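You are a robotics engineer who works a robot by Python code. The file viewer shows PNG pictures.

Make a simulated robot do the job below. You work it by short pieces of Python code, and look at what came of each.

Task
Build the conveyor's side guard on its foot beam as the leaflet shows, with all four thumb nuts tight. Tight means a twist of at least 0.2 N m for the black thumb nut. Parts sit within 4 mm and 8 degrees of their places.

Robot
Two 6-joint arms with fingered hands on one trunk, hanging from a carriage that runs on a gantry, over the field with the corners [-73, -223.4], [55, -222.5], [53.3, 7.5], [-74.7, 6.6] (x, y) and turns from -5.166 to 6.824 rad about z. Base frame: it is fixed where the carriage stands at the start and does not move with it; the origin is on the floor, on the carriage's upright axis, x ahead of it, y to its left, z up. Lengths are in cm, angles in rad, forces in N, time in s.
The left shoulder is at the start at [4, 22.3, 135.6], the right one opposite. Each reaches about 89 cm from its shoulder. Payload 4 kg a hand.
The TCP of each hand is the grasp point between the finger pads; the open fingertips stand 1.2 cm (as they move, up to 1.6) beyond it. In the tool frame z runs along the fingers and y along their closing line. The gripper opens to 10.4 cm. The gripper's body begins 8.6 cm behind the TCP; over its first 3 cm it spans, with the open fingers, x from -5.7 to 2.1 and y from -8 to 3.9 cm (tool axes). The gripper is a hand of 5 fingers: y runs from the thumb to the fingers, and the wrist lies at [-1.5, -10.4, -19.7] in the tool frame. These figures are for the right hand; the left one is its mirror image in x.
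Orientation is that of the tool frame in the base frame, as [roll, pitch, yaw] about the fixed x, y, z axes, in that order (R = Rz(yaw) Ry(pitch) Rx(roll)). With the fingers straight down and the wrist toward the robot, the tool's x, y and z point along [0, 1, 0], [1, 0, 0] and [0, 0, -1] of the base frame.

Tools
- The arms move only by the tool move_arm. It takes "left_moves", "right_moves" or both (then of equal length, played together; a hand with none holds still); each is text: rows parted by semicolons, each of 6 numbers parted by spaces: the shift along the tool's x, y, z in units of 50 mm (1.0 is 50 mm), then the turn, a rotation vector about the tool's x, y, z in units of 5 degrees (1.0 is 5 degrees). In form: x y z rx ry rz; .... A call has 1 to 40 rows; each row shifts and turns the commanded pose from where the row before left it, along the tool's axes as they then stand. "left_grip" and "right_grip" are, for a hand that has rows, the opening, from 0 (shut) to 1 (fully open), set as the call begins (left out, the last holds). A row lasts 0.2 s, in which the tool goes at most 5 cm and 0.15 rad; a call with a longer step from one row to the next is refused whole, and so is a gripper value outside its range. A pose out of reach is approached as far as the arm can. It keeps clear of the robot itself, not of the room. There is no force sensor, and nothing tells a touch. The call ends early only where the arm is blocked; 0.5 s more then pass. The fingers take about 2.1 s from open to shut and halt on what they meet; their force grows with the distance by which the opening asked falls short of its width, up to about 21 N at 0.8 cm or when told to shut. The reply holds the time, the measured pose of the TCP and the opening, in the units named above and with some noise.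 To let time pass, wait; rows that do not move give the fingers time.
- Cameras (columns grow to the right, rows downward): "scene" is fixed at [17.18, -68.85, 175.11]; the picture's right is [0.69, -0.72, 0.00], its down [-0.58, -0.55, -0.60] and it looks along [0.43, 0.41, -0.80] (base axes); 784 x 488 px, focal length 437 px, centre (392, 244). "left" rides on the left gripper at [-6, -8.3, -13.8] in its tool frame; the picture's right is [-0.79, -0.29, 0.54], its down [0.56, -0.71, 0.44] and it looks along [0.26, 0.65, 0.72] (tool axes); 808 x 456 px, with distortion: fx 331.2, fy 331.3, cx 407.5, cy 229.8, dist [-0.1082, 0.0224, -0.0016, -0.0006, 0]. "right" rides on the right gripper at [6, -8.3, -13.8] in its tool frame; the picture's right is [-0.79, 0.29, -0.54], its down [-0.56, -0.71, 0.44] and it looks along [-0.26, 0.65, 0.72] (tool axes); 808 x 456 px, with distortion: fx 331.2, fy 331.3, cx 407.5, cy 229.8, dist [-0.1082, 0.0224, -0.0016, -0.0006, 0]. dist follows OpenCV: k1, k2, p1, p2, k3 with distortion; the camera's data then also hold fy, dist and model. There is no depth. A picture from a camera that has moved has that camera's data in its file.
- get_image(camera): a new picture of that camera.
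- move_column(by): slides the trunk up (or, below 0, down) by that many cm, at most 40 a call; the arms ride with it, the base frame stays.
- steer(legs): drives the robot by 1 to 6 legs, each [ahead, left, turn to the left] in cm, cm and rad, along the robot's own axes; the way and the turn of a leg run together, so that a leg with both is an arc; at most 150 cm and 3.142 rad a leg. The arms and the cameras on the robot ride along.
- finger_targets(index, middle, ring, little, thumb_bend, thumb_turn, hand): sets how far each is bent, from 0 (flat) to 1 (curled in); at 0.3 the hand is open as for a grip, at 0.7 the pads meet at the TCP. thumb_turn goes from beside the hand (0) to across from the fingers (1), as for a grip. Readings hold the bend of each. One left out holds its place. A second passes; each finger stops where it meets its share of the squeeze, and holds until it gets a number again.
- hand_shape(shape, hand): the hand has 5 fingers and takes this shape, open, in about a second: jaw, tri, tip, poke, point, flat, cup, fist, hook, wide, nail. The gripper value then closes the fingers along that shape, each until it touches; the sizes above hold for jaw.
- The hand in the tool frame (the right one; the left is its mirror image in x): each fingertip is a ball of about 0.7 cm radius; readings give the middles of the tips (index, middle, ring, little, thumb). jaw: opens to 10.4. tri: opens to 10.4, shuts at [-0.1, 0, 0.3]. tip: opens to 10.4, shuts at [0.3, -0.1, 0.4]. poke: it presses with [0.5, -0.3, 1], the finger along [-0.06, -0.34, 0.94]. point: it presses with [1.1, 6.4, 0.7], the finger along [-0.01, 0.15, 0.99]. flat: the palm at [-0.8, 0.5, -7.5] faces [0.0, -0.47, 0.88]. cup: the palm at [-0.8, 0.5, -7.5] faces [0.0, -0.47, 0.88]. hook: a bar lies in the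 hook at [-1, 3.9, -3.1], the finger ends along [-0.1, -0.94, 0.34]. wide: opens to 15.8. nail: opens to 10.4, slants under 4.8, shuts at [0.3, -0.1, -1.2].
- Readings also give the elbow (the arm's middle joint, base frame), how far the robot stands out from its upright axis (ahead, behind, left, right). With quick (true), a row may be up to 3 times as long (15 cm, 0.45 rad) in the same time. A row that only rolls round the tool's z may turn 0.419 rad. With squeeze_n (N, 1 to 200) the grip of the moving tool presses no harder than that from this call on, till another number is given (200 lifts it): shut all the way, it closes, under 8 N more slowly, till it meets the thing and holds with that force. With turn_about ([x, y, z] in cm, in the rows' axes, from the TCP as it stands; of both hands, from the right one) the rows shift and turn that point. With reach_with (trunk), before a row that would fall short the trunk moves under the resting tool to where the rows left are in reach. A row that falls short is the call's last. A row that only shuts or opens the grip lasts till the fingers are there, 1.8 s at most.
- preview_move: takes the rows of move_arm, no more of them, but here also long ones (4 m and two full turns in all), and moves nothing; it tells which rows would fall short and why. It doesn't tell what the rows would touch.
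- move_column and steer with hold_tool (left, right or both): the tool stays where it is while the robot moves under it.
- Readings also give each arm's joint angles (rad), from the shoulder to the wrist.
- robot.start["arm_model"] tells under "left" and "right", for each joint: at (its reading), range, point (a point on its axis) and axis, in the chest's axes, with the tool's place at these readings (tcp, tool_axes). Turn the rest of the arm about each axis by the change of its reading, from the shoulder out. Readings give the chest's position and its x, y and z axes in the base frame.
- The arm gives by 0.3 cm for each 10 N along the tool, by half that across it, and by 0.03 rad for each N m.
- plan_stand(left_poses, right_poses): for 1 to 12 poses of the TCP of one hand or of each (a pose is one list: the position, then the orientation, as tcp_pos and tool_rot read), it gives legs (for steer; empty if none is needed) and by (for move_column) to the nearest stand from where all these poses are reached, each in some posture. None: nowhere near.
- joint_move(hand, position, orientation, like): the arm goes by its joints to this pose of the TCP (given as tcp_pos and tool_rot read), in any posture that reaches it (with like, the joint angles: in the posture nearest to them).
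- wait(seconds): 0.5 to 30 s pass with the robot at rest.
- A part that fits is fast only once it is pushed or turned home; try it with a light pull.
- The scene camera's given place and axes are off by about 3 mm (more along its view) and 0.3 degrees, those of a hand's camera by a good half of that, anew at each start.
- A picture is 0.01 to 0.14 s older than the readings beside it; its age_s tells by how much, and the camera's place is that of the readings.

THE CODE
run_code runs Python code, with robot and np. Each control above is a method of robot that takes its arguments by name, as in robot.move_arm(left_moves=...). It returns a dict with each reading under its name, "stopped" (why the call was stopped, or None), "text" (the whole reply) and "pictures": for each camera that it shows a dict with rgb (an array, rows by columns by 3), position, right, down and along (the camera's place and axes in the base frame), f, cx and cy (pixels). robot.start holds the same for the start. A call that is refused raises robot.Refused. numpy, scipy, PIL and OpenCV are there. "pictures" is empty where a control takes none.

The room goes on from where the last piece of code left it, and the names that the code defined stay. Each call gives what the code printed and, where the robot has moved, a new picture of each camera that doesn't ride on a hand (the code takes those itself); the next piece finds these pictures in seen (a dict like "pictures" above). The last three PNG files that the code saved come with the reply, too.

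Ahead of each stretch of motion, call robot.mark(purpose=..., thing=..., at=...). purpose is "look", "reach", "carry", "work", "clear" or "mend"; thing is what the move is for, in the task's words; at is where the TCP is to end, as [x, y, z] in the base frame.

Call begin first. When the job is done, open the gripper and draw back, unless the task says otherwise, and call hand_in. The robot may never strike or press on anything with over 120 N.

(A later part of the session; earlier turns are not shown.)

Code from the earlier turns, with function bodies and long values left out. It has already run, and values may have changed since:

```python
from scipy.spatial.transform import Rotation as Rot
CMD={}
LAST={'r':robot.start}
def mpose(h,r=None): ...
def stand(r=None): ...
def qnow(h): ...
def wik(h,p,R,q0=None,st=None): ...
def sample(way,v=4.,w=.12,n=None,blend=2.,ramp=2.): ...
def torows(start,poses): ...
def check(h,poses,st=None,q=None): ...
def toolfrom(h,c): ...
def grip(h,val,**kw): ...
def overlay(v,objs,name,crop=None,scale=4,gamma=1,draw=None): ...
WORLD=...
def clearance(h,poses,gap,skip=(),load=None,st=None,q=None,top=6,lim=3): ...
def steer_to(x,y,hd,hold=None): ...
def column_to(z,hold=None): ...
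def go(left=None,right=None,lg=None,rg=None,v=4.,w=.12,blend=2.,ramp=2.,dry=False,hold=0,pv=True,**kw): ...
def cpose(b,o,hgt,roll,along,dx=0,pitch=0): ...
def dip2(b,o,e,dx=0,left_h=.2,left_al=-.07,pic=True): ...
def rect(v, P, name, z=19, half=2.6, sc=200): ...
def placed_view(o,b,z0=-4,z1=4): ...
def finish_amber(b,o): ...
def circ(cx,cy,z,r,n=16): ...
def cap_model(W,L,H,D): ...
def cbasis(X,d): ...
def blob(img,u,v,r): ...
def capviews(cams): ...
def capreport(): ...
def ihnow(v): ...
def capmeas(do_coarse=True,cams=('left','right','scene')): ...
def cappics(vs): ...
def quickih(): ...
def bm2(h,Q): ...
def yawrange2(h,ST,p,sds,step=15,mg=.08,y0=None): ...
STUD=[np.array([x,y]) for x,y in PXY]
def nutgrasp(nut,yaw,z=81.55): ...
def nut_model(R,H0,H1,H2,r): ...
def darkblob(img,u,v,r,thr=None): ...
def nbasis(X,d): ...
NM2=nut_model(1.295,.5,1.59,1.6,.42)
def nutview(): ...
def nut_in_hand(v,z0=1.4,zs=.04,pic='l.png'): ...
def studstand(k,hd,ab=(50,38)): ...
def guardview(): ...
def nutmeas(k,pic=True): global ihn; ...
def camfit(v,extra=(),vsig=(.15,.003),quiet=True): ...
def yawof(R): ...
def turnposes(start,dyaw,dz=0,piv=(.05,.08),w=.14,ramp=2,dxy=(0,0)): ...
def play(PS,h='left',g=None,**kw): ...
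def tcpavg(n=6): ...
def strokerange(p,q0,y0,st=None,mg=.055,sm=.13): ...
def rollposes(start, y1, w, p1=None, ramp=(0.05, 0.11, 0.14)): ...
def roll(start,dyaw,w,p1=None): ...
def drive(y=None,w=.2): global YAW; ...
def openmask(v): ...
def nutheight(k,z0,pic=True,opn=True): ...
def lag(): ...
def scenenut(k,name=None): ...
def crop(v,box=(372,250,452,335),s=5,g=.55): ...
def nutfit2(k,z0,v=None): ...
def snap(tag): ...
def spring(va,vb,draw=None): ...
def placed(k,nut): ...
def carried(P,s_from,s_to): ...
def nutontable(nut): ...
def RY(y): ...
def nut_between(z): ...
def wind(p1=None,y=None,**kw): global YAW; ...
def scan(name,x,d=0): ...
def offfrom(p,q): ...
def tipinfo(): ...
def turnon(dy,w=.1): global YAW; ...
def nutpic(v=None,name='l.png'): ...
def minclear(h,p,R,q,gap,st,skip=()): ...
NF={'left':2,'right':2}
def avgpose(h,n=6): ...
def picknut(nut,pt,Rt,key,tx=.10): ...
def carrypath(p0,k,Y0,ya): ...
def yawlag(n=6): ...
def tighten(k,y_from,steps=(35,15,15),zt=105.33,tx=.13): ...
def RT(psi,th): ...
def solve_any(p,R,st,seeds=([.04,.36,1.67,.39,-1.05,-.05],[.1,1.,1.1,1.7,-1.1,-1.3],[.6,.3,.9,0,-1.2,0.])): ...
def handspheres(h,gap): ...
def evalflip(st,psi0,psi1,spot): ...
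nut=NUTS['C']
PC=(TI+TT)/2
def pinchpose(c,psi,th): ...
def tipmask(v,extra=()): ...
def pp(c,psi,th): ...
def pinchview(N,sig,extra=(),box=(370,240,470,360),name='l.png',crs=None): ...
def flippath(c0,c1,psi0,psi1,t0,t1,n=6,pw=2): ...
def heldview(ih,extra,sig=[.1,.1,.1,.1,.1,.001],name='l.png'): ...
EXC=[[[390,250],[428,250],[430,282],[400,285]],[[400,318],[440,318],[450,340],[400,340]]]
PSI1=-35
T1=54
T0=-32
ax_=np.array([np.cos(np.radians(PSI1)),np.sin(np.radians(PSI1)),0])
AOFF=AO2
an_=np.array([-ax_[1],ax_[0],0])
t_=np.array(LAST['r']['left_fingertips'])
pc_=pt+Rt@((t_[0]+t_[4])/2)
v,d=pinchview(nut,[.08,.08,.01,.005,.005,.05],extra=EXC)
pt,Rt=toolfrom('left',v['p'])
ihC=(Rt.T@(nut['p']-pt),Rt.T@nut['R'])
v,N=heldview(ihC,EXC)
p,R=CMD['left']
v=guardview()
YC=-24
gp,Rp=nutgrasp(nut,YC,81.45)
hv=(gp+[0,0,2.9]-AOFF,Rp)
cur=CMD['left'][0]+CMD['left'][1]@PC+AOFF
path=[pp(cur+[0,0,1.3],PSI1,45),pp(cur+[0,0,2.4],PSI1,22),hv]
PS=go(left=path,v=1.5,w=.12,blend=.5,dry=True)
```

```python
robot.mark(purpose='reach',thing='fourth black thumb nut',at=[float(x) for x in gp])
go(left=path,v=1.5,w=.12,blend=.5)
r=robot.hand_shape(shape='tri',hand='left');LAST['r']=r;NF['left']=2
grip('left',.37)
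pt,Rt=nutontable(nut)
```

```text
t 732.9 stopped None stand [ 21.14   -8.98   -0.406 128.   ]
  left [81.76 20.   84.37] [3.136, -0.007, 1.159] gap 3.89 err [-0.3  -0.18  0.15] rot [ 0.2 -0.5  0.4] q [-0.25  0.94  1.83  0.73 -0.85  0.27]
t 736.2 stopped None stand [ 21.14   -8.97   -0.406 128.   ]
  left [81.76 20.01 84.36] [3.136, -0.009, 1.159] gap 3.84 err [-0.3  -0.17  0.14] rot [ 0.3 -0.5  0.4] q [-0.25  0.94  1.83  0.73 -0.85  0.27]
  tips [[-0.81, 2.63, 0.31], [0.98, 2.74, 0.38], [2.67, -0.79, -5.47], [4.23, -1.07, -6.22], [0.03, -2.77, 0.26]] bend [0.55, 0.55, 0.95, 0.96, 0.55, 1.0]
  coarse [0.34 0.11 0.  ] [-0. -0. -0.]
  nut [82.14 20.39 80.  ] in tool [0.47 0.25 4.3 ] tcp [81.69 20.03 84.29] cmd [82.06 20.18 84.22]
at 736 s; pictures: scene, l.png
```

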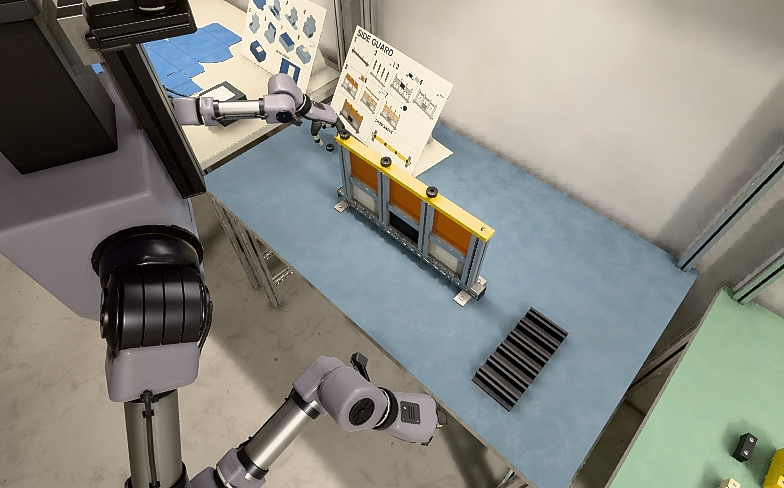

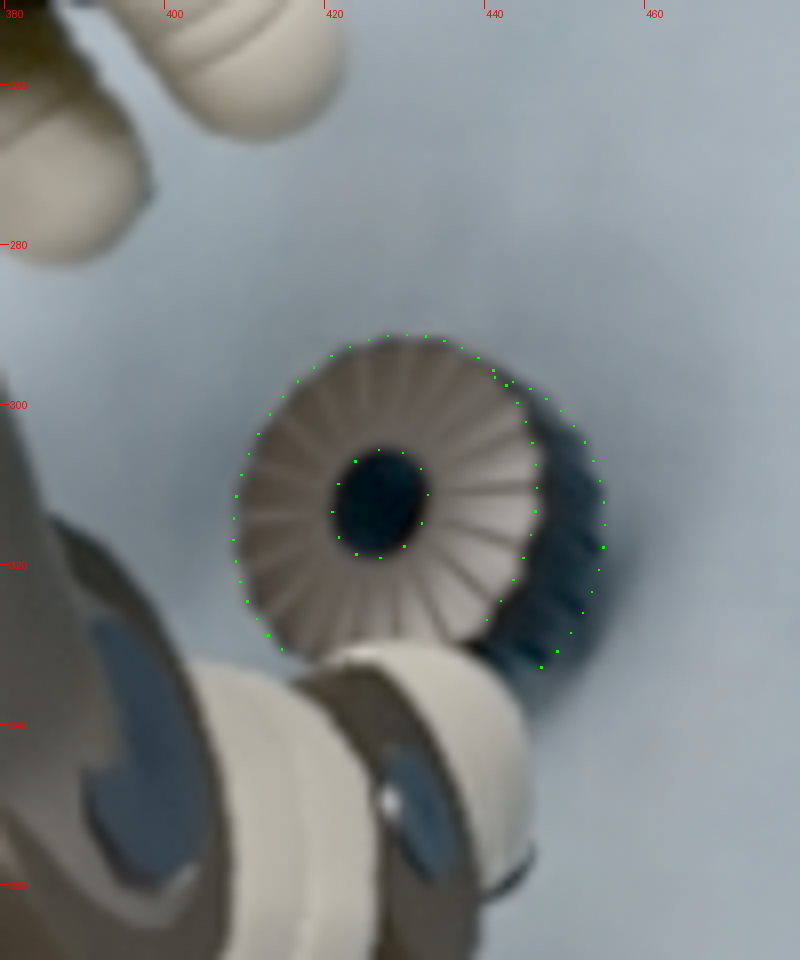

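```python
ihn,N0=picknut(nut,pt,Rt,'C')
for hd in(-58,-61,-64):
    st=studstand(3,hd);p=np.r_[STUD[3],105.4];y0=hd+20;q,ok=wik('left',p,RY(y0),np.array([.04,.36,1.67,.39,-1.05,-.05]),st);r=strokerange(p,q,y0,st);print(st.round(2),r[0][0],r[1][0])
```

```text
t 737.7 stopped None stand [ 21.15   -8.97   -0.406 128.   ]
  left [82.02 20.35 81.39] [3.136, -0.007, 1.159] gap 3.82 err [-0.36 -0.12  0.05] rot [ 0.2 -0.5  0.4] q [-0.2   0.84  1.74  0.72 -0.84  0.17]
  coarse [ 0.08 -0.12 -0.  ] [ 0. -0. -0.]
  nut in tool [0.08 0.22 1.4 ]
t 739.0 stopped None stand [ 21.15   -8.97   -0.406 128.   ]
  left [82.03 20.35 81.41] [3.136, -0.009, 1.159] gap 2.04 err [-0.35 -0.12  0.07] rot [ 0.3 -0.5  0.4] q [-0.2   0.84  1.74  0.72 -0.84  0.17]
  tips [[-0.74, 1.52, 0.39], [1.01, 1.69, 0.4], [2.59, -0.77, -5.92], [4.17, -1.0, -6.55], [-0.01, -1.84, 0.21]] bend [0.63, 0.63, 0.98, 0.98, 0.61, 1.0]
  hole px [404.4 297.1] nut bottom in hand [0.17  0.108 1.404] axis [0.16 1.77]
[ 12.91 -21.12  -1.01 156.  ] 106 -172
[ 14.16 -18.08  -1.06 156.  ] 103 -175
[ 15.56 -15.11  -1.12 156.  ] 100 -178
at 739 s; pictures: scene, l.png
```

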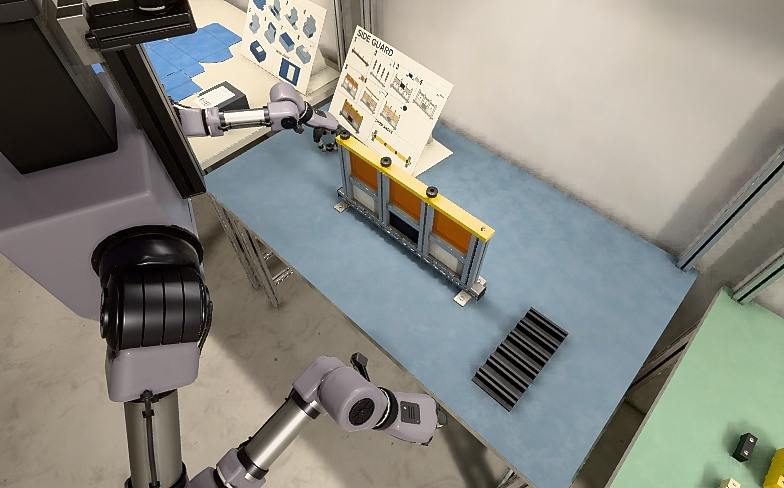

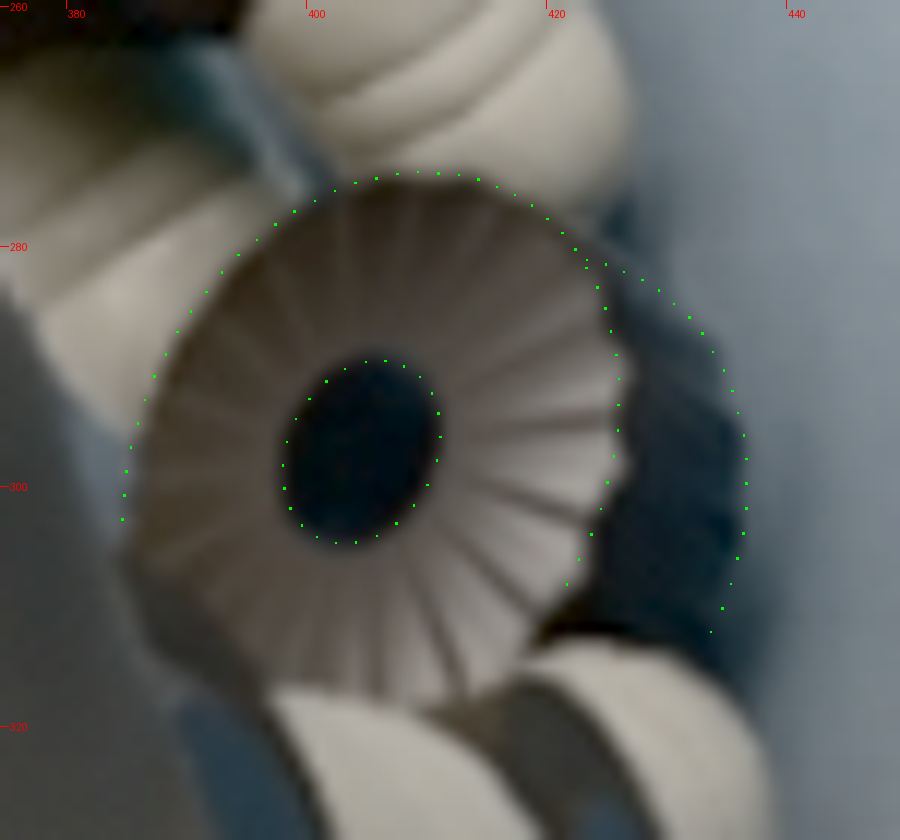

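```python
s4=studstand(3,-61);x0=ihn[0].copy()
robot.mark(purpose='carry',thing='fourth black thumb nut',at=[71.6,-43.4,105.9])
column_to(156.1)
ihn,N0=nut_in_hand(nutview(),z0=1.41);print(LAST['r']['left_fingertips'])
for t in(.25,.5,.75,1):
    st=stand()*(1-t)+s4*t;clearance('left',[carried(CMD['left'],stand(),st)],2,st=st,lim=8,top=3,load=(ihn,NM2))
if np.linalg.norm(ihn[0][:2]-x0[:2])<.12:
    steer_to(*s4[:3])
    ihn,N0=nut_in_hand(nutview(),z0=1.41)
    ya=yawof(CMD['left'][1])
    for Y0 in(85,80,75,70):
        PS=sample([CMD['left']]+carrypath(CMD['left'][0],3,Y0,ya),3.5,.14,None,2.,2.);print(Y0,check('left',PS)[:2])
```

```text
t 742.8 stopped None stand [ 21.04   -8.98   -0.406 156.11 ]
  left [ 81.9   20.44 109.45] [3.136, -0.007, 1.159] gap 1.88 err [-0.48 -0.03 -0.  ] rot [ 0.2 -0.5  0.4] q [-0.2   0.85  1.74  0.72 -0.84  0.17]
  right [ 36.76 -56.14 116.07] [3.139, -0.002, 0.811] gap 4.8 err [-0.36  0.12 -0.05] rot [-0.  -0.2 -0.2] q [-0.52  0.56  2.4   0.04 -1.3   0.78]
  hole px [404.44 297.98] nut bottom in hand [0.178 0.085 1.417] axis [0.73 1.36]
[[-0.74, 1.52, 0.39], [0.98, 1.62, 0.42], [2.76, -0.55, -6.5], [4.29, -0.84, -6.98], [0.05, -1.81, 0.32]]
  clearance: []
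  clearance: []
  clearance: []
  clearance: [('nut3', 'tip', 7.4, 0), ('cap', 'tip', 7.8, 0), ('nut3', 'load', 7.9, 0)]
t 745.1 stopped None stand [ 14.26  -17.87   -1.073 156.07 ]
  left [ 80.34 -32.54 109.54] [3.136, -0.007, 0.489] gap 1.98 err [-0.33  0.17  0.13] rot [-0.1 -0.5  0.3] q [-0.2   0.85  1.75  0.72 -0.84  0.17]
  right [ -2.74 -64.65 116.29] [3.138, -0.002, 0.146] gap 4.8 err [-0.37  0.31  0.21] rot [-0.2 -0.1 -0. ] q [-0.52  0.57  2.4   0.04 -1.31  0.78]
  hole px [403.69 297.17] nut bottom in hand [0.227 0.147 1.416] axis [-0.04  1.93]
85 (True, 'n 21 margin 0.04 smin 0.24 dq 0.15 q [ 0.67  0.06  0.78 -0.35 -1.97  2.46]')
80 (True, 'n 20 margin 0.05 smin 0.27 dq 0.15 q [ 0.64  0.05  0.83 -0.39 -1.95  2.37]')
75 (True, 'n 20 margin 0.07 smin 0.29 dq 0.15 q [ 0.61  0.04  0.88 -0.44 -1.93  2.29]')
70 (True, 'n 19 margin 0.10 smin 0.31 dq 0.15 q [ 0.58  0.03  0.92 -0.48 -1.91  2.2 ]')
at 745 s; pictures: scene, l.png
```

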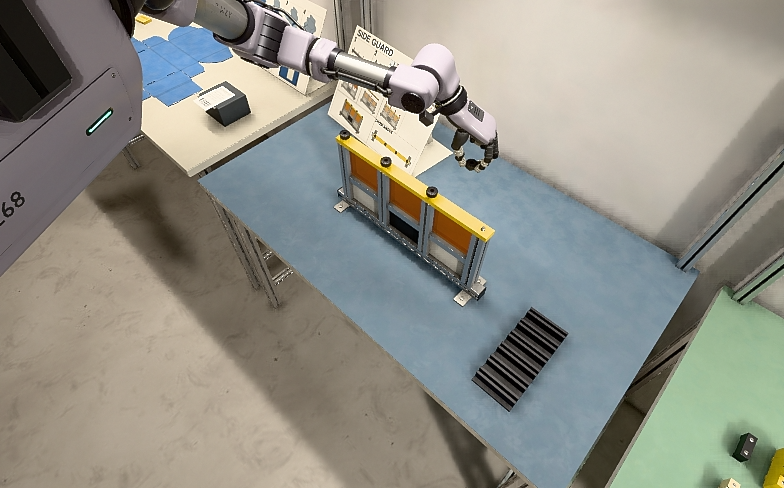

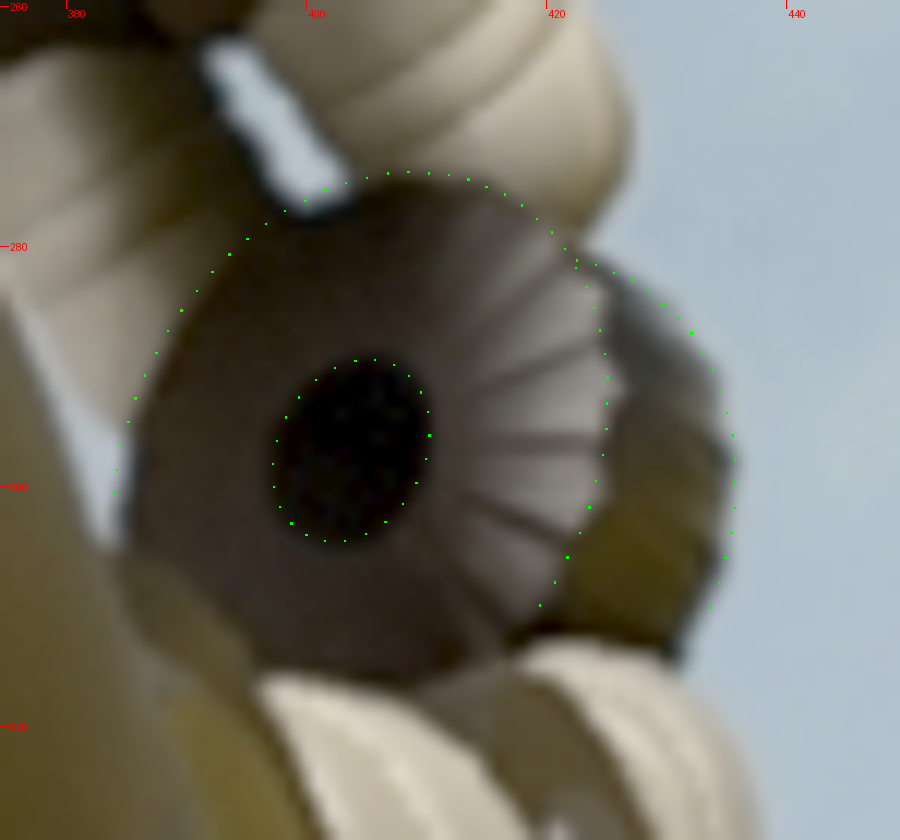

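```python
Y0=74.;p0=CMD['left'][0];tg=np.r_[STUD[3],107.0]-RY(Y0)@[ihn[0][0],ihn[0][1],0]+[.25,-.17,-.05]
path=[(p0*.2+tg*.8+[0,0,.4],RY(ya*.2+Y0*.8)),(tg,RY(Y0))]
PS=go(left=path,v=3.,w=.14,dry=True)
ok,msg,q=check('left',PS['left'])
if ok and 'every row is in reach' in robot.preview_move(left_moves=torows(CMD['left'],PS['left']))['text']:
    go(left=path,v=3.,w=.14);YAW=Y0;print(LAST['r']['left_fingertips'])
    v,N,e=nutmeas(3)
```

```text
left n 19 margin 0.08 smin 0.29 dq 0.16 q [ 0.61  0.04  0.87 -0.45 -1.92  2.27]
  preview: every row is in reach
left fingertips at the last pose, as now bent (base frame): [[73.0, -42.2, 106.6], [71.3, -41.8, 106.7], [69.1, -43.2, 113.5], [67.4, -43.1, 114.0], [71.4, -45.2, 106.7]]
t 749.8 stopped None stand [ 14.26  -17.88   -1.074 156.07 ]
  left [ 71.96 -43.68 106.97] [3.139, 0.012, 2.865] gap 1.92 err [-0.1   0.08  0.02] rot [-0.  -0.7  0.2] q [ 0.6   0.04  0.89 -0.45 -1.92  2.28]
[[-0.74, 1.52, 0.39], [1.03, 1.59, 0.31], [2.66, -0.42, -6.58], [4.33, -0.69, -7.11], [0.01, -1.7, 0.31]]
  in hand [0.205 0.124 1.419] [-0.1  2. ] tcp [ 71.78 -43.71 106.8 ] cam-only [ 71.84 -43.7  106.85] cmd [ 72.06 -43.76 106.95] 
  nut bottom vs stud tip [ 0.001 -0.142  0.809] lean [-0.1  1.9]
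at 750 s; pictures: scene, l.png
```

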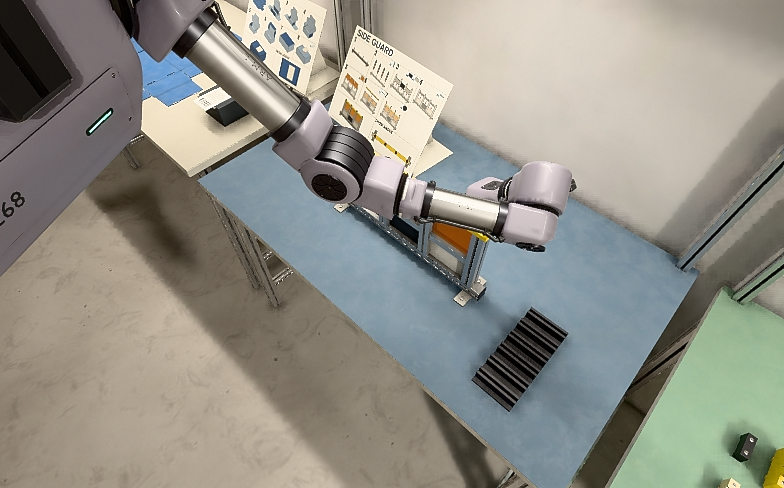

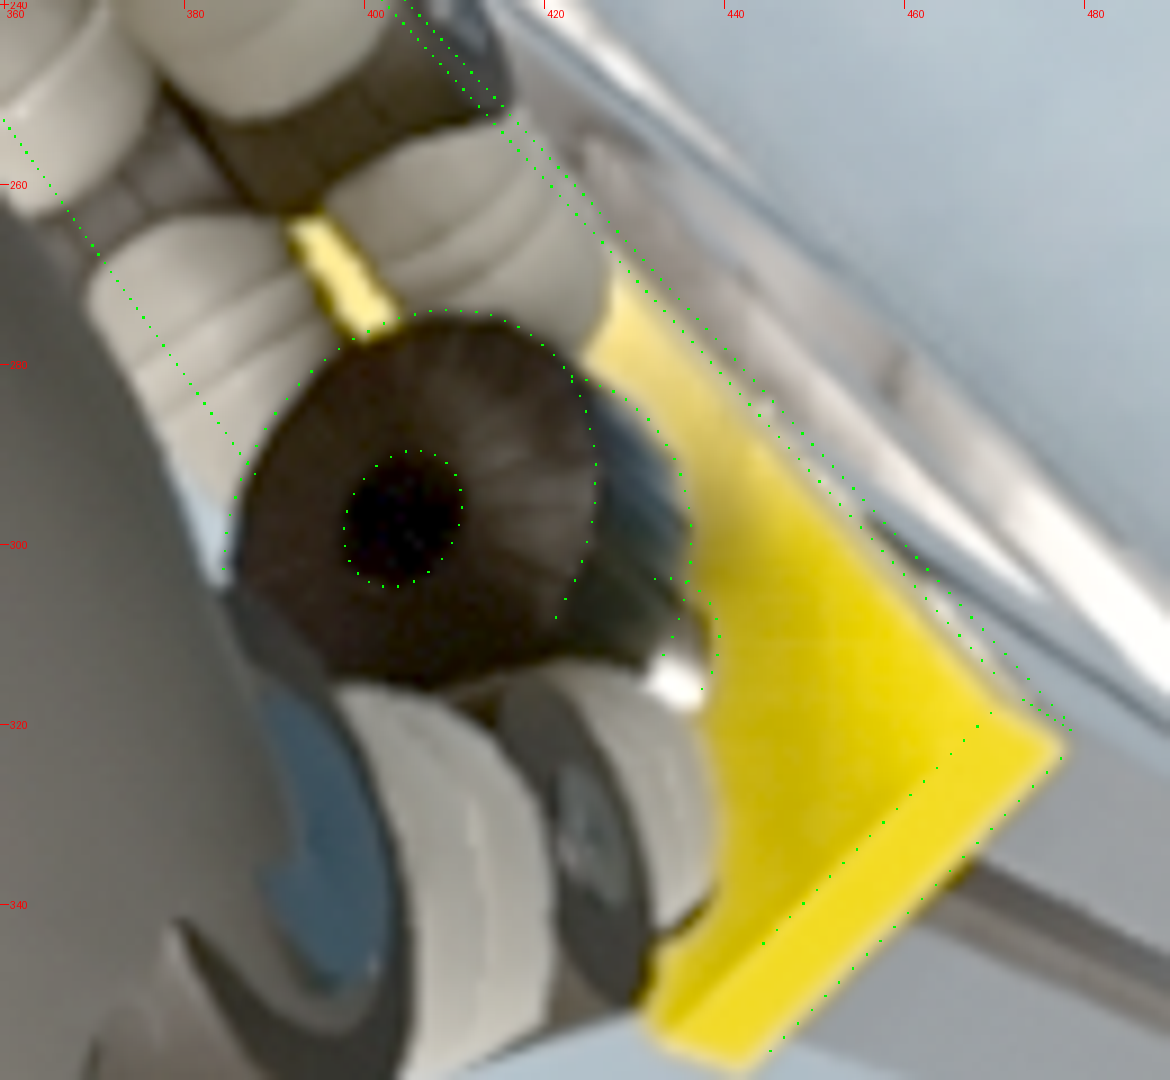

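```python
e0=e.copy();p,R=CMD['left'];go(left=[(p+np.r_[-e[:2]*.8,-(e[2]-.15)],R)],v=.45)
v,N,e=nutmeas(3,pic=False)
if np.linalg.norm(e[:2])<.2:
    p,R=CMD['left'];go(left=[(p+np.r_[-e[:2]*.6,-(e[2]+.2)/2-.3],R)],v=.25)
    v,N,e=nutmeas(3)
```

```text
t 750.5 stopped None stand [ 14.25  -17.88   -1.074 156.07 ]
  left [ 71.96 -43.39 106.4 ] [3.139, 0.012, 2.865] gap 1.92 err [-0.1   0.26  0.11] rot [-0.  -0.7  0.2] q [ 0.59  0.04  0.88 -0.45 -1.91  2.29]
  in hand [0.201 0.122 1.419] [-0.2  2. ] tcp [ 71.77 -43.53 106.28] cam-only [ 71.85 -43.45 106.36] cmd [ 72.06 -43.65 106.29] 
  nut bottom vs stud tip [-0.011  0.035  0.289] lean [-0.   1.9]
t 751.9 stopped None stand [ 14.26  -17.89   -1.074 156.07 ]
  left [ 71.82 -43.53 105.94] [3.139, 0.012, 2.865] gap 1.92 err [-0.25  0.14  0.19] rot [-0.  -0.7  0.2] q [ 0.6   0.04  0.85 -0.45 -1.89  2.3 ]
  in hand [0.209 0.138 1.417] [-0.2  1.9] tcp [ 71.76 -43.53 105.71] cam-only [ 71.86 -43.42 105.73] cmd [ 72.07 -43.67 105.75] 
  nut bottom vs stud tip [-0.018  0.047 -0.279] lean [-0.1  1.8]
at 752 s; pictures: scene, l.png
```

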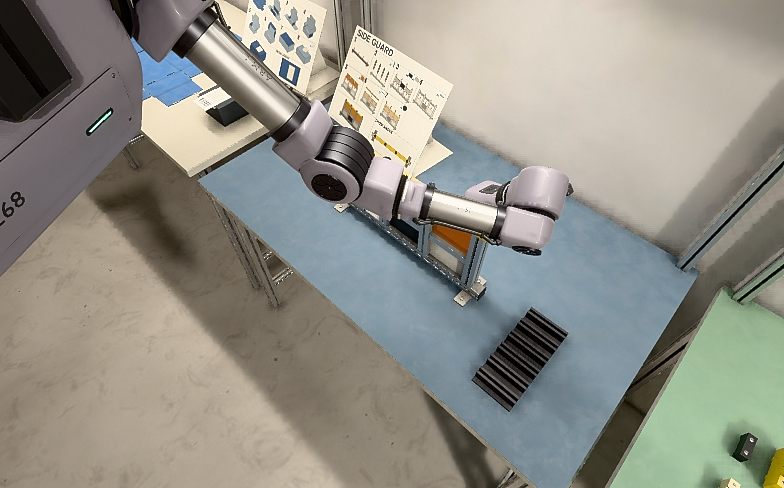

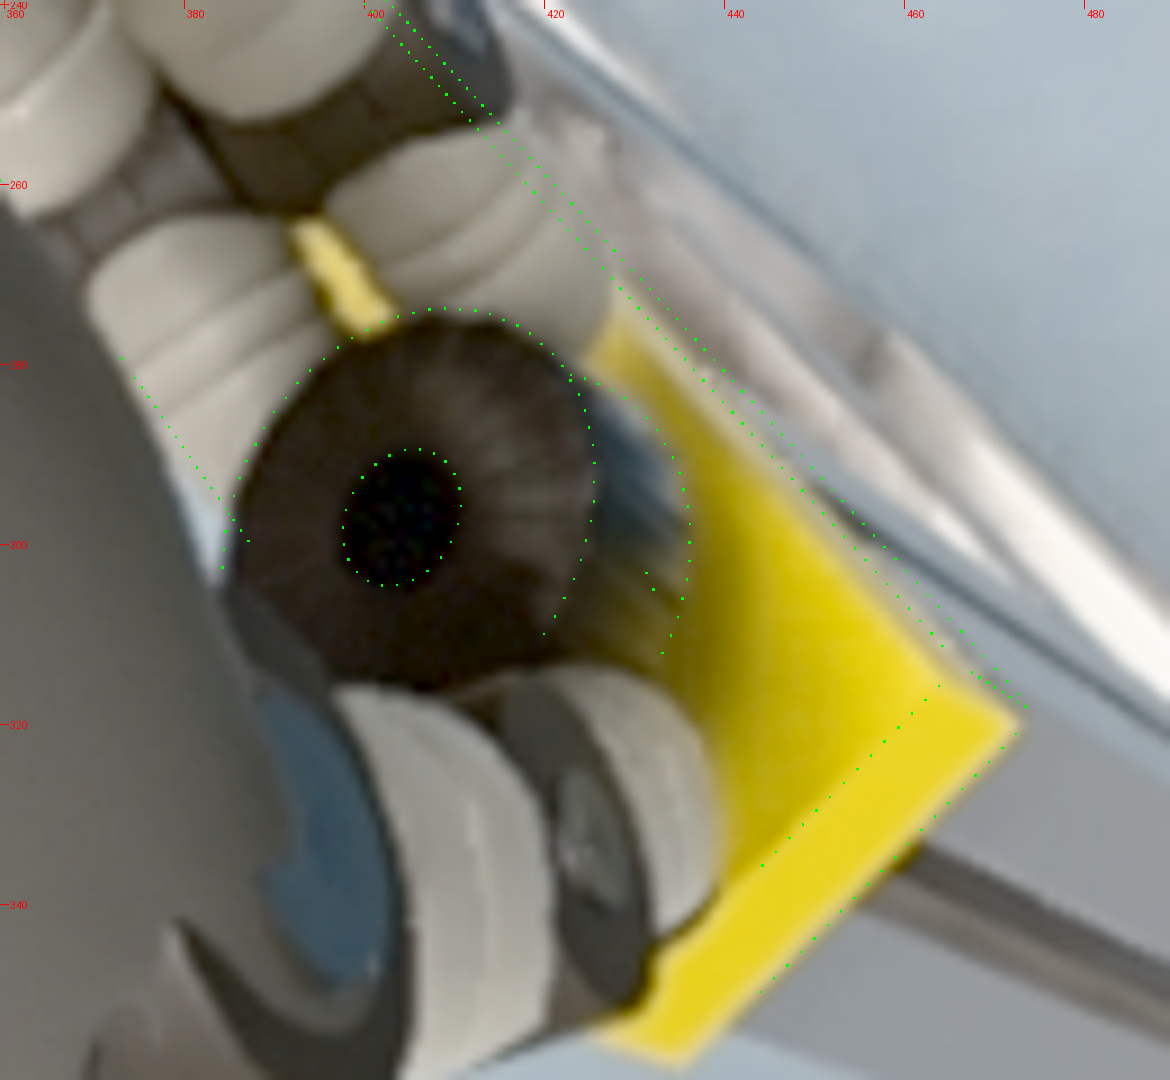

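```python
rg_=strokerange(np.r_[STUD[3],105.4],qnow('left'),YAW);print(rg_)
YHI,YLO=rg_[0][0]-4.,rg_[1][0]+3.
robot.mark(purpose='work',thing='fourth black thumb nut',at=[71.63,-43.39,105.6])
st0=(CMD['left'][0]+[0,0,-.12],CMD['left'][1])
PS=[st0]+turnposes(st0,YLO-YAW,dz=-.13,piv=(0.2,0.125),w=.13);print(len(PS))
play(PS);YAW=YLO;tipinfo()
v,N,e=nutmeas(3,pic=False);va=v;za=(avgpose('left',1)[0][2]+mpose('left')[0][2])/2
p,R=CMD['left'];go(left=[(p+[0,0,.45],R)],v=.25)
v,N,e=nutmeas(3);print('rose',(avgpose('left',1)[0][2]+mpose('left')[0][2])/2-za);x=spring(va,v)
```

```text
[(104.0, array([ 0.79,  0.09,  0.53, -0.15, -1.94,  2.79])), (-176.0, array([ 0.72,  0.34,  0.75,  0.77, -1.89, -2.18]))]
37
t 759.6 stopped None stand [ 14.25  -17.91   -1.074 156.07 ]
  left [ 71.78 -43.15 105.73] [-3.139, -0.006, -1.446] gap 1.84 err [-0.23  0.13  0.23] rot [-0.3 -0.2  0.2] q [ 0.68  0.36  0.82  0.82 -1.88 -2.11]
   tips [-0.74, 1.52, 0.39] [0.92, 1.69, 0.43] [0.01, -1.7, 0.31] gap None
  in hand [0.226 0.195 1.414] [-0.2  1.7] tcp [ 71.85 -43.12 105.75] cam-only [ 71.89 -43.08 105.7 ] cmd [ 72.01 -43.28 105.5 ] 
  nut bottom vs stud tip [ 0.055  0.005 -0.229] lean [-2.   0.5]
t 760.4 stopped None stand [ 14.23  -17.89   -1.074 156.05 ]
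  left [ 71.69 -43.07 105.77] [-3.137, -0.005, -1.444] gap 1.87 err [-0.32  0.21 -0.18] rot [-0.3 -0.3  0.3] q [ 0.67  0.36  0.84  0.83 -1.89 -2.1 ]
  in hand [0.192 0.091 1.419] [-0.3  1.6] tcp [ 71.8  -43.1  105.88] cam-only [ 71.88 -43.02 105.8 ] cmd [ 72.01 -43.28 105.95] 
  nut bottom vs stud tip [ 0.11   0.086 -0.105] lean [-1.9  0.3]
rose 0.07047268050453681
  spring: n 185 shift [-0.094  0.053  0.135] turn deg [ 0.203 -0.078  0.141] +- 0.005 res 0.11 => twist -0.08 N m
at 760 s; pictures: scene, l.png
```

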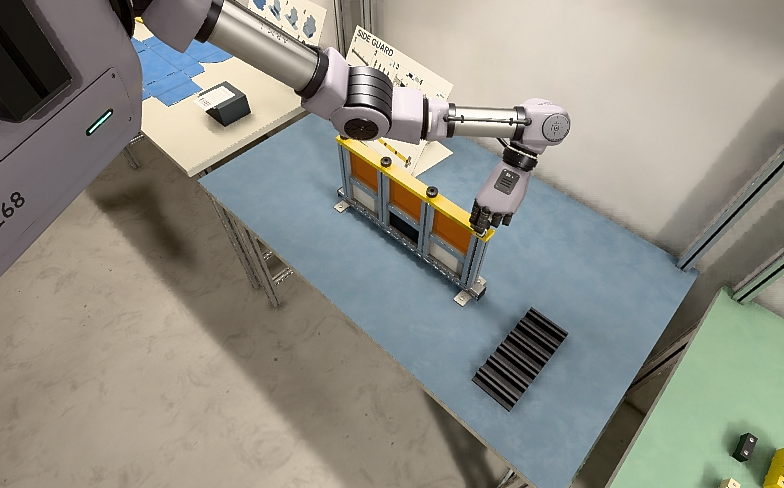

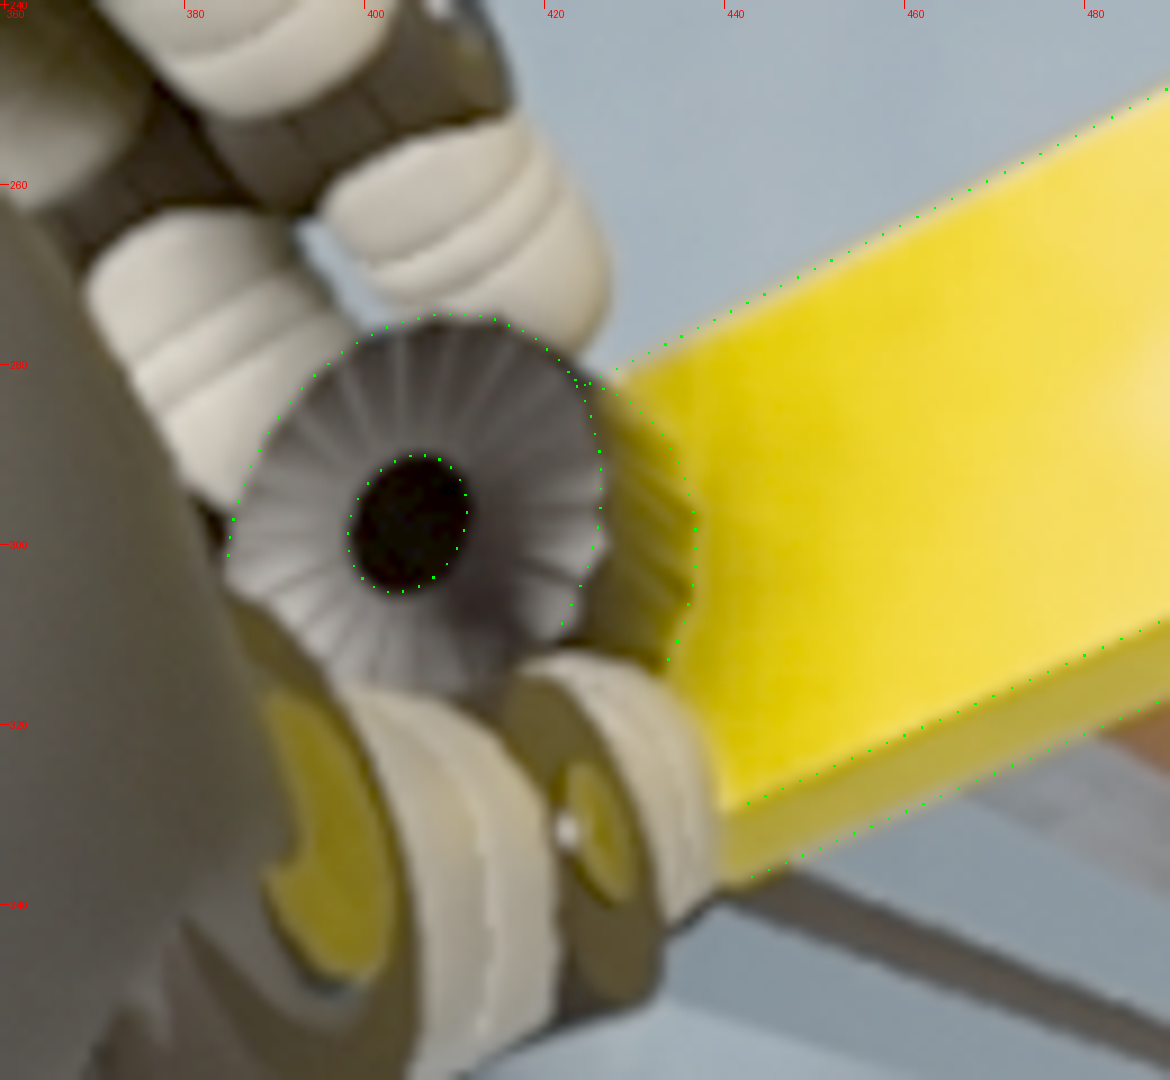

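```python
AOFF=np.array([-.24,.16,.08])
robot.mark(purpose='work',thing='fourth black thumb nut',at=[71.63,-43.39,105.45])
wind(np.r_[STUD[3],105.55]-AOFF,squeeze_n=200);v,N=nutheight(3,104.42,pic=False);z0=N['p'][2]-.09
for i,zt in enumerate((105.5,105.45,105.4,105.35)):
    drive();tipinfo()
    wind(np.r_[STUD[3],zt]-AOFF-(RY(YHI-190)@[.1,0,0] if i==3 else 0));v,N=nutheight(3,z0);z0=N['p'][2]-.09
```

```text
t 765.8 stopped None stand [ 14.26  -17.88   -1.074 156.07 ]
  left [ 71.7  -43.22 105.58] [-3.137, 0.011, -2.959] gap 3.65 err [-0.17  0.33  0.11] rot [-0.1 -0.7  0.5] q [ 0.75  0.09  0.61 -0.19 -1.95  2.74]
  coarse [ 0.01  0.04 -0.12] [0. 0. 0.]
  tcp [ 71.7  -43.43 105.55] cmd [ 71.88 -43.55 105.47] nut [ 71.625 -43.383 104.297] over cap 0.427 in tool [0.08 0.06 1.25]
t 772.3 stopped None stand [ 14.25  -17.89   -1.074 156.07 ]
  left [ 71.62 -43.48 105.55] [-3.132, -0.006, -1.446] gap 1.79 err [-0.25  0.07  0.08] rot [-0.3 -0.6  0.2] q [ 0.68  0.35  0.82  0.81 -1.88 -2.11]
   tips [-0.75, 1.63, 0.36] [1.03, 1.42, 0.26] [0.03, -1.71, 0.33] gap None
t 778.0 stopped None stand [ 14.26  -17.89   -1.074 156.07 ]
  left [ 71.6  -43.52 105.6 ] [-3.138, 0.013, -2.963] gap 3.55 err [-0.28  0.03  0.18] rot [-0.1 -0.8  0.2] q [ 0.76  0.08  0.59 -0.2  -1.95  2.74]
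  coarse [-0.03  0.03 -0.03] [ 0.  0. -0.]
  tcp [ 71.69 -43.56 105.63] cmd [ 71.88 -43.55 105.42] nut [ 71.617 -43.387 104.217] over cap 0.347 in tool [0.06 0.19 1.41]
t 784.5 stopped None stand [ 14.25  -17.89   -1.074 156.06 ]
  left [ 71.64 -43.43 105.54] [-3.135, -0.01, -1.447] gap 1.46 err [-0.23  0.12  0.12] rot [-0.5 -0.4  0.1] q [ 0.68  0.35  0.81  0.82 -1.88 -2.12]
   tips [-0.66, 1.52, 0.38] [0.98, 1.35, 0.31] [-0.01, -1.74, 0.34] gap None
t 790.2 stopped None stand [ 14.26  -17.88   -1.074 156.07 ]
  left [ 71.68 -43.41 105.58] [-3.14, 0.01, -2.969] gap 3.46 err [-0.19  0.14  0.21] rot [ 0.  -0.6 -0.1] q [ 0.76  0.08  0.59 -0.2  -1.95  2.73]
  coarse [-0.01  0.01  0.  ] [ 0. -0. -0.]
  tcp [ 71.75 -43.36 105.59] cmd [ 71.88 -43.55 105.37] nut [ 71.633 -43.389 104.133] over cap 0.263 in tool [ 0.14 -0.01  1.45]
t 796.8 stopped None stand [ 14.25  -17.9    -1.074 156.07 ]
  left [ 71.59 -43.4  105.5 ] [-3.131, -0.006, -1.453] gap 1.67 err [-0.28  0.15  0.13] rot [-0.3 -0.6 -0.2] q [ 0.68  0.35  0.81  0.8  -1.88 -2.12]
   tips [-0.68, 1.58, 0.34] [0.95, 1.32, 0.37] [0.02, -1.65, 0.36] gap None
t 802.4 stopped None stand [ 14.26  -17.89   -1.074 156.07 ]
  left [ 71.68 -43.53 105.56] [-3.14, 0.015, -2.965] gap 3.59 err [-0.19  0.02  0.24] rot [ 0.1 -0.9  0.1] q [ 0.76  0.08  0.59 -0.2  -1.94  2.74]
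  coarse [0.02 0.03 0.08] [0. 0. 0.]
  tcp [ 71.74 -43.44 105.61] cmd [ 71.88 -43.55 105.32] nut [ 71.638 -43.373 104.114] over cap 0.244 in tool [0.11 0.08 1.49]
t 809.6 stopped None stand [ 14.24  -17.87   -1.074 156.07 ]
  left [ 71.73 -43.35 105.42] [-3.136, -0.004, -1.443] gap 1.6 err [-0.14  0.2   0.1 ] rot [-0.2 -0.3  0.3] q [ 0.68  0.35  0.81  0.81 -1.88 -2.11]
   tips [-0.73, 1.52, 0.35] [0.98, 1.38, 0.37] [0.03, -1.72, 0.16] gap None
t 815.7 stopped None stand [ 14.26  -17.89   -1.074 156.07 ]
  left [ 71.58 -43.54 105.47] [-3.14, 0.011, -2.964] gap 3.49 err [-0.2   0.01  0.2 ] rot [ 0.  -0.6  0.2] q [ 0.76  0.08  0.58 -0.2  -1.94  2.74]
  coarse [0.02 0.06 0.01] [-0.  0.  0.]
  tcp [ 71.61 -43.47 105.54] cmd [ 71.78 -43.55 105.27] nut [ 71.634 -43.373 104.007] over cap 0.137 in tool [-0.03  0.09  1.53]
at 816 s; pictures: scene, l.png
```

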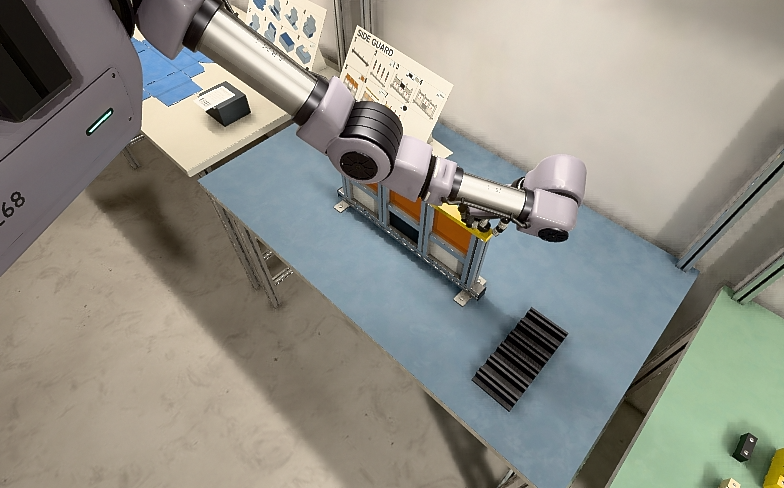

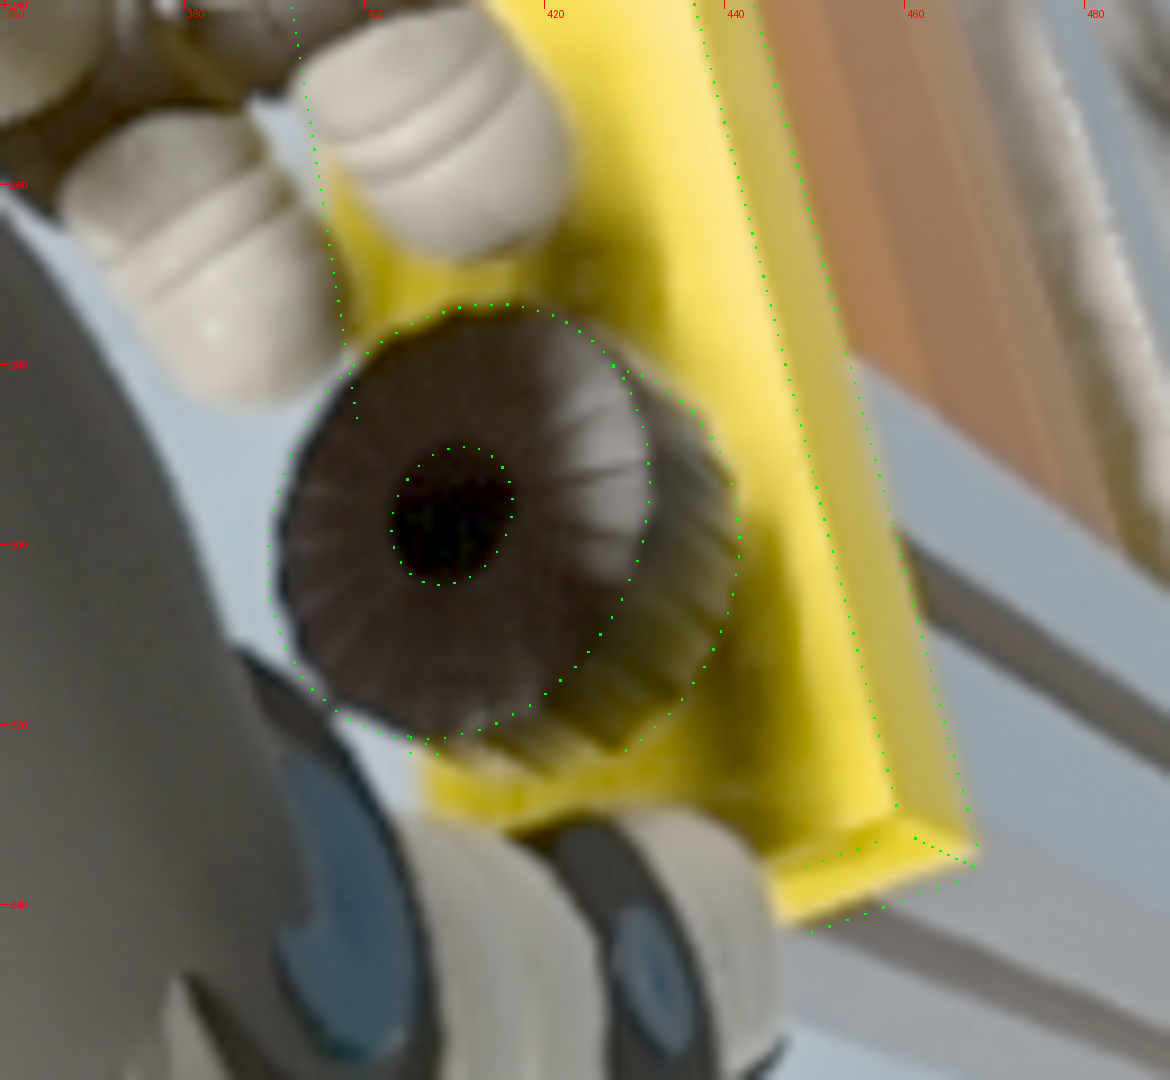

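```python
def lag3():
    v=guardview();pt2,Rt2=camfit(v);f=lambda R:np.degrees(Rot.from_matrix(R@CMD['left'][1].T).as_rotvec()[2])
    l=[f(toolfrom('left',v['p'])[1]),f(mpose('left')[1]),f(Rt2)];print('   lag',np.round(l,2),'%.2f'%np.mean(l));return np.mean(l)
l0=lag3()
drive(y=YHI-125,w=.2);tipinfo();l=lag3()
while YAW-YLO>20:
    t=LAST['r']['left_fingertips']
    if l-l0>.55 or t[1][1]<1.1 or abs(t[4][0])>.25: break
    turnon(-20 if l-l0>.2 else -28,.08);l=lag3()
va=nutpic(name='a.png');print(YAW)
```

```text
lag [0.04 0.17 0.25] 0.15
t 819.7 stopped None stand [ 14.26  -17.84   -1.074 156.06 ]
  left [ 71.71 -43.24 105.4 ] [3.136, -0.007, 1.134] gap 1.72 err [-0.07  0.31  0.13] rot [ 0.2 -0.5 -0. ] q [ 0.08  0.14  1.6  -0.27 -1.16  0.7 ]
   tips [-0.69, 1.68, 0.4] [1.02, 1.37, 0.24] [-0.04, -1.56, 0.34] gap None
   lag [-0.08 -0.03  0.05] -0.02
t 821.4 stopped None stand [ 14.27  -17.86   -1.074 156.07 ]
  left [ 71.74 -43.22 105.41] [3.133, -0.013, 0.646] gap 1.68 err [-0.04  0.33  0.14] rot [ 0.1 -0.9  0. ] q [ 0.03  0.28  1.68  0.15 -1.06  0.2 ]
   tips [-0.68, 1.76, 0.44] [1.02, 1.37, 0.24] [-0.04, -1.56, 0.34] gap None
   lag [-0.04  0.01 -0.03] -0.02
t 823.1 stopped None stand [ 14.27  -17.85   -1.074 156.07 ]
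  left [ 71.82 -43.3  105.44] [3.133, -0.01, 0.164] gap 1.64 err [0.04 0.25 0.17] rot [-0.4 -0.6  0.4] q [ 0.06  0.43  1.65  0.63 -1.07 -0.35]
   tips [-0.72, 1.66, 0.34] [0.97, 1.34, 0.31] [-0.04, -1.56, 0.34] gap None
   lag [0.35 0.39 0.45] 0.40
t 824.4 stopped None stand [ 14.28  -17.87   -1.074 156.06 ]
  left [ 71.79 -43.31 105.45] [3.14, -0.017, -0.181] gap 1.7 err [0.02 0.24 0.18] rot [-0.3 -0.9  0.6] q [ 0.14  0.49  1.56  0.9  -1.19 -0.75]
   tips [-0.68, 1.86, 0.46] [0.97, 1.34, 0.31] [-0.28, -1.6, 0.28] gap None
   lag [0.6  0.63 0.75] 0.66
-101.0
at 824 s; pictures: scene, a.png
```

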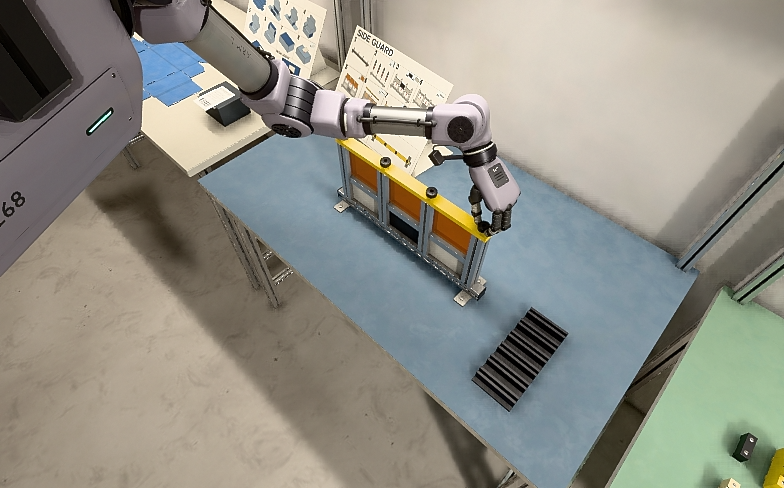

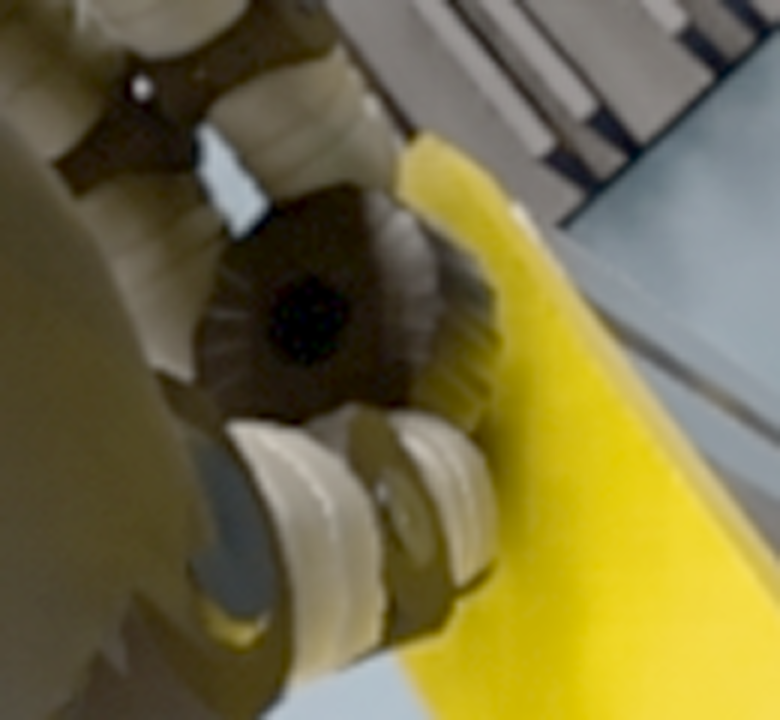

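```python
turnon(-8,.05);l=lag3()
va=nutpic(name='a.png');grip('left',.34);vb=nutpic();x=spring(va,vb);lag3()
```

```text
t 825.2 stopped None stand [ 14.29  -17.88   -1.074 156.07 ]
  left [ 71.81 -43.34 105.45] [-3.139, -0.017, -0.323] gap 1.65 err [0.03 0.21 0.18] rot [-0.2 -1.   0.5] q [ 0.18  0.5   1.5   0.98 -1.26 -0.91]
   tips [-0.68, 1.86, 0.46] [0.97, 1.34, 0.31] [-0.28, -1.6, 0.28] gap None
   lag [0.56 0.49 0.74] 0.60
t 826.8 stopped None stand [ 14.26  -17.89   -1.074 156.07 ]
  left [ 71.71 -43.36 105.56] [-3.14, -0.016, -0.329] gap 3.61 err [-0.07  0.19  0.29] rot [-0.2 -0.9  0.2] q [ 0.19  0.5   1.5   0.98 -1.27 -0.91]
  tips [[-0.81, 2.49, 0.37], [0.98, 2.48, 0.37], [2.6, -0.7, -5.56], [4.21, -0.84, -6.2], [0.01, -2.58, 0.31]] bend [0.56, 0.56, 0.95, 0.96, 0.56, 1.0]
  spring: n 183 shift [-0.177 -0.058 -0.115] turn deg [ 0.076  0.19  -0.399] +- 0.013 res 0.21 => twist 0.23 N m
   lag [0.16 0.15 0.37] 0.23
at 827 s; pictures: scene, a.png, l.png
```

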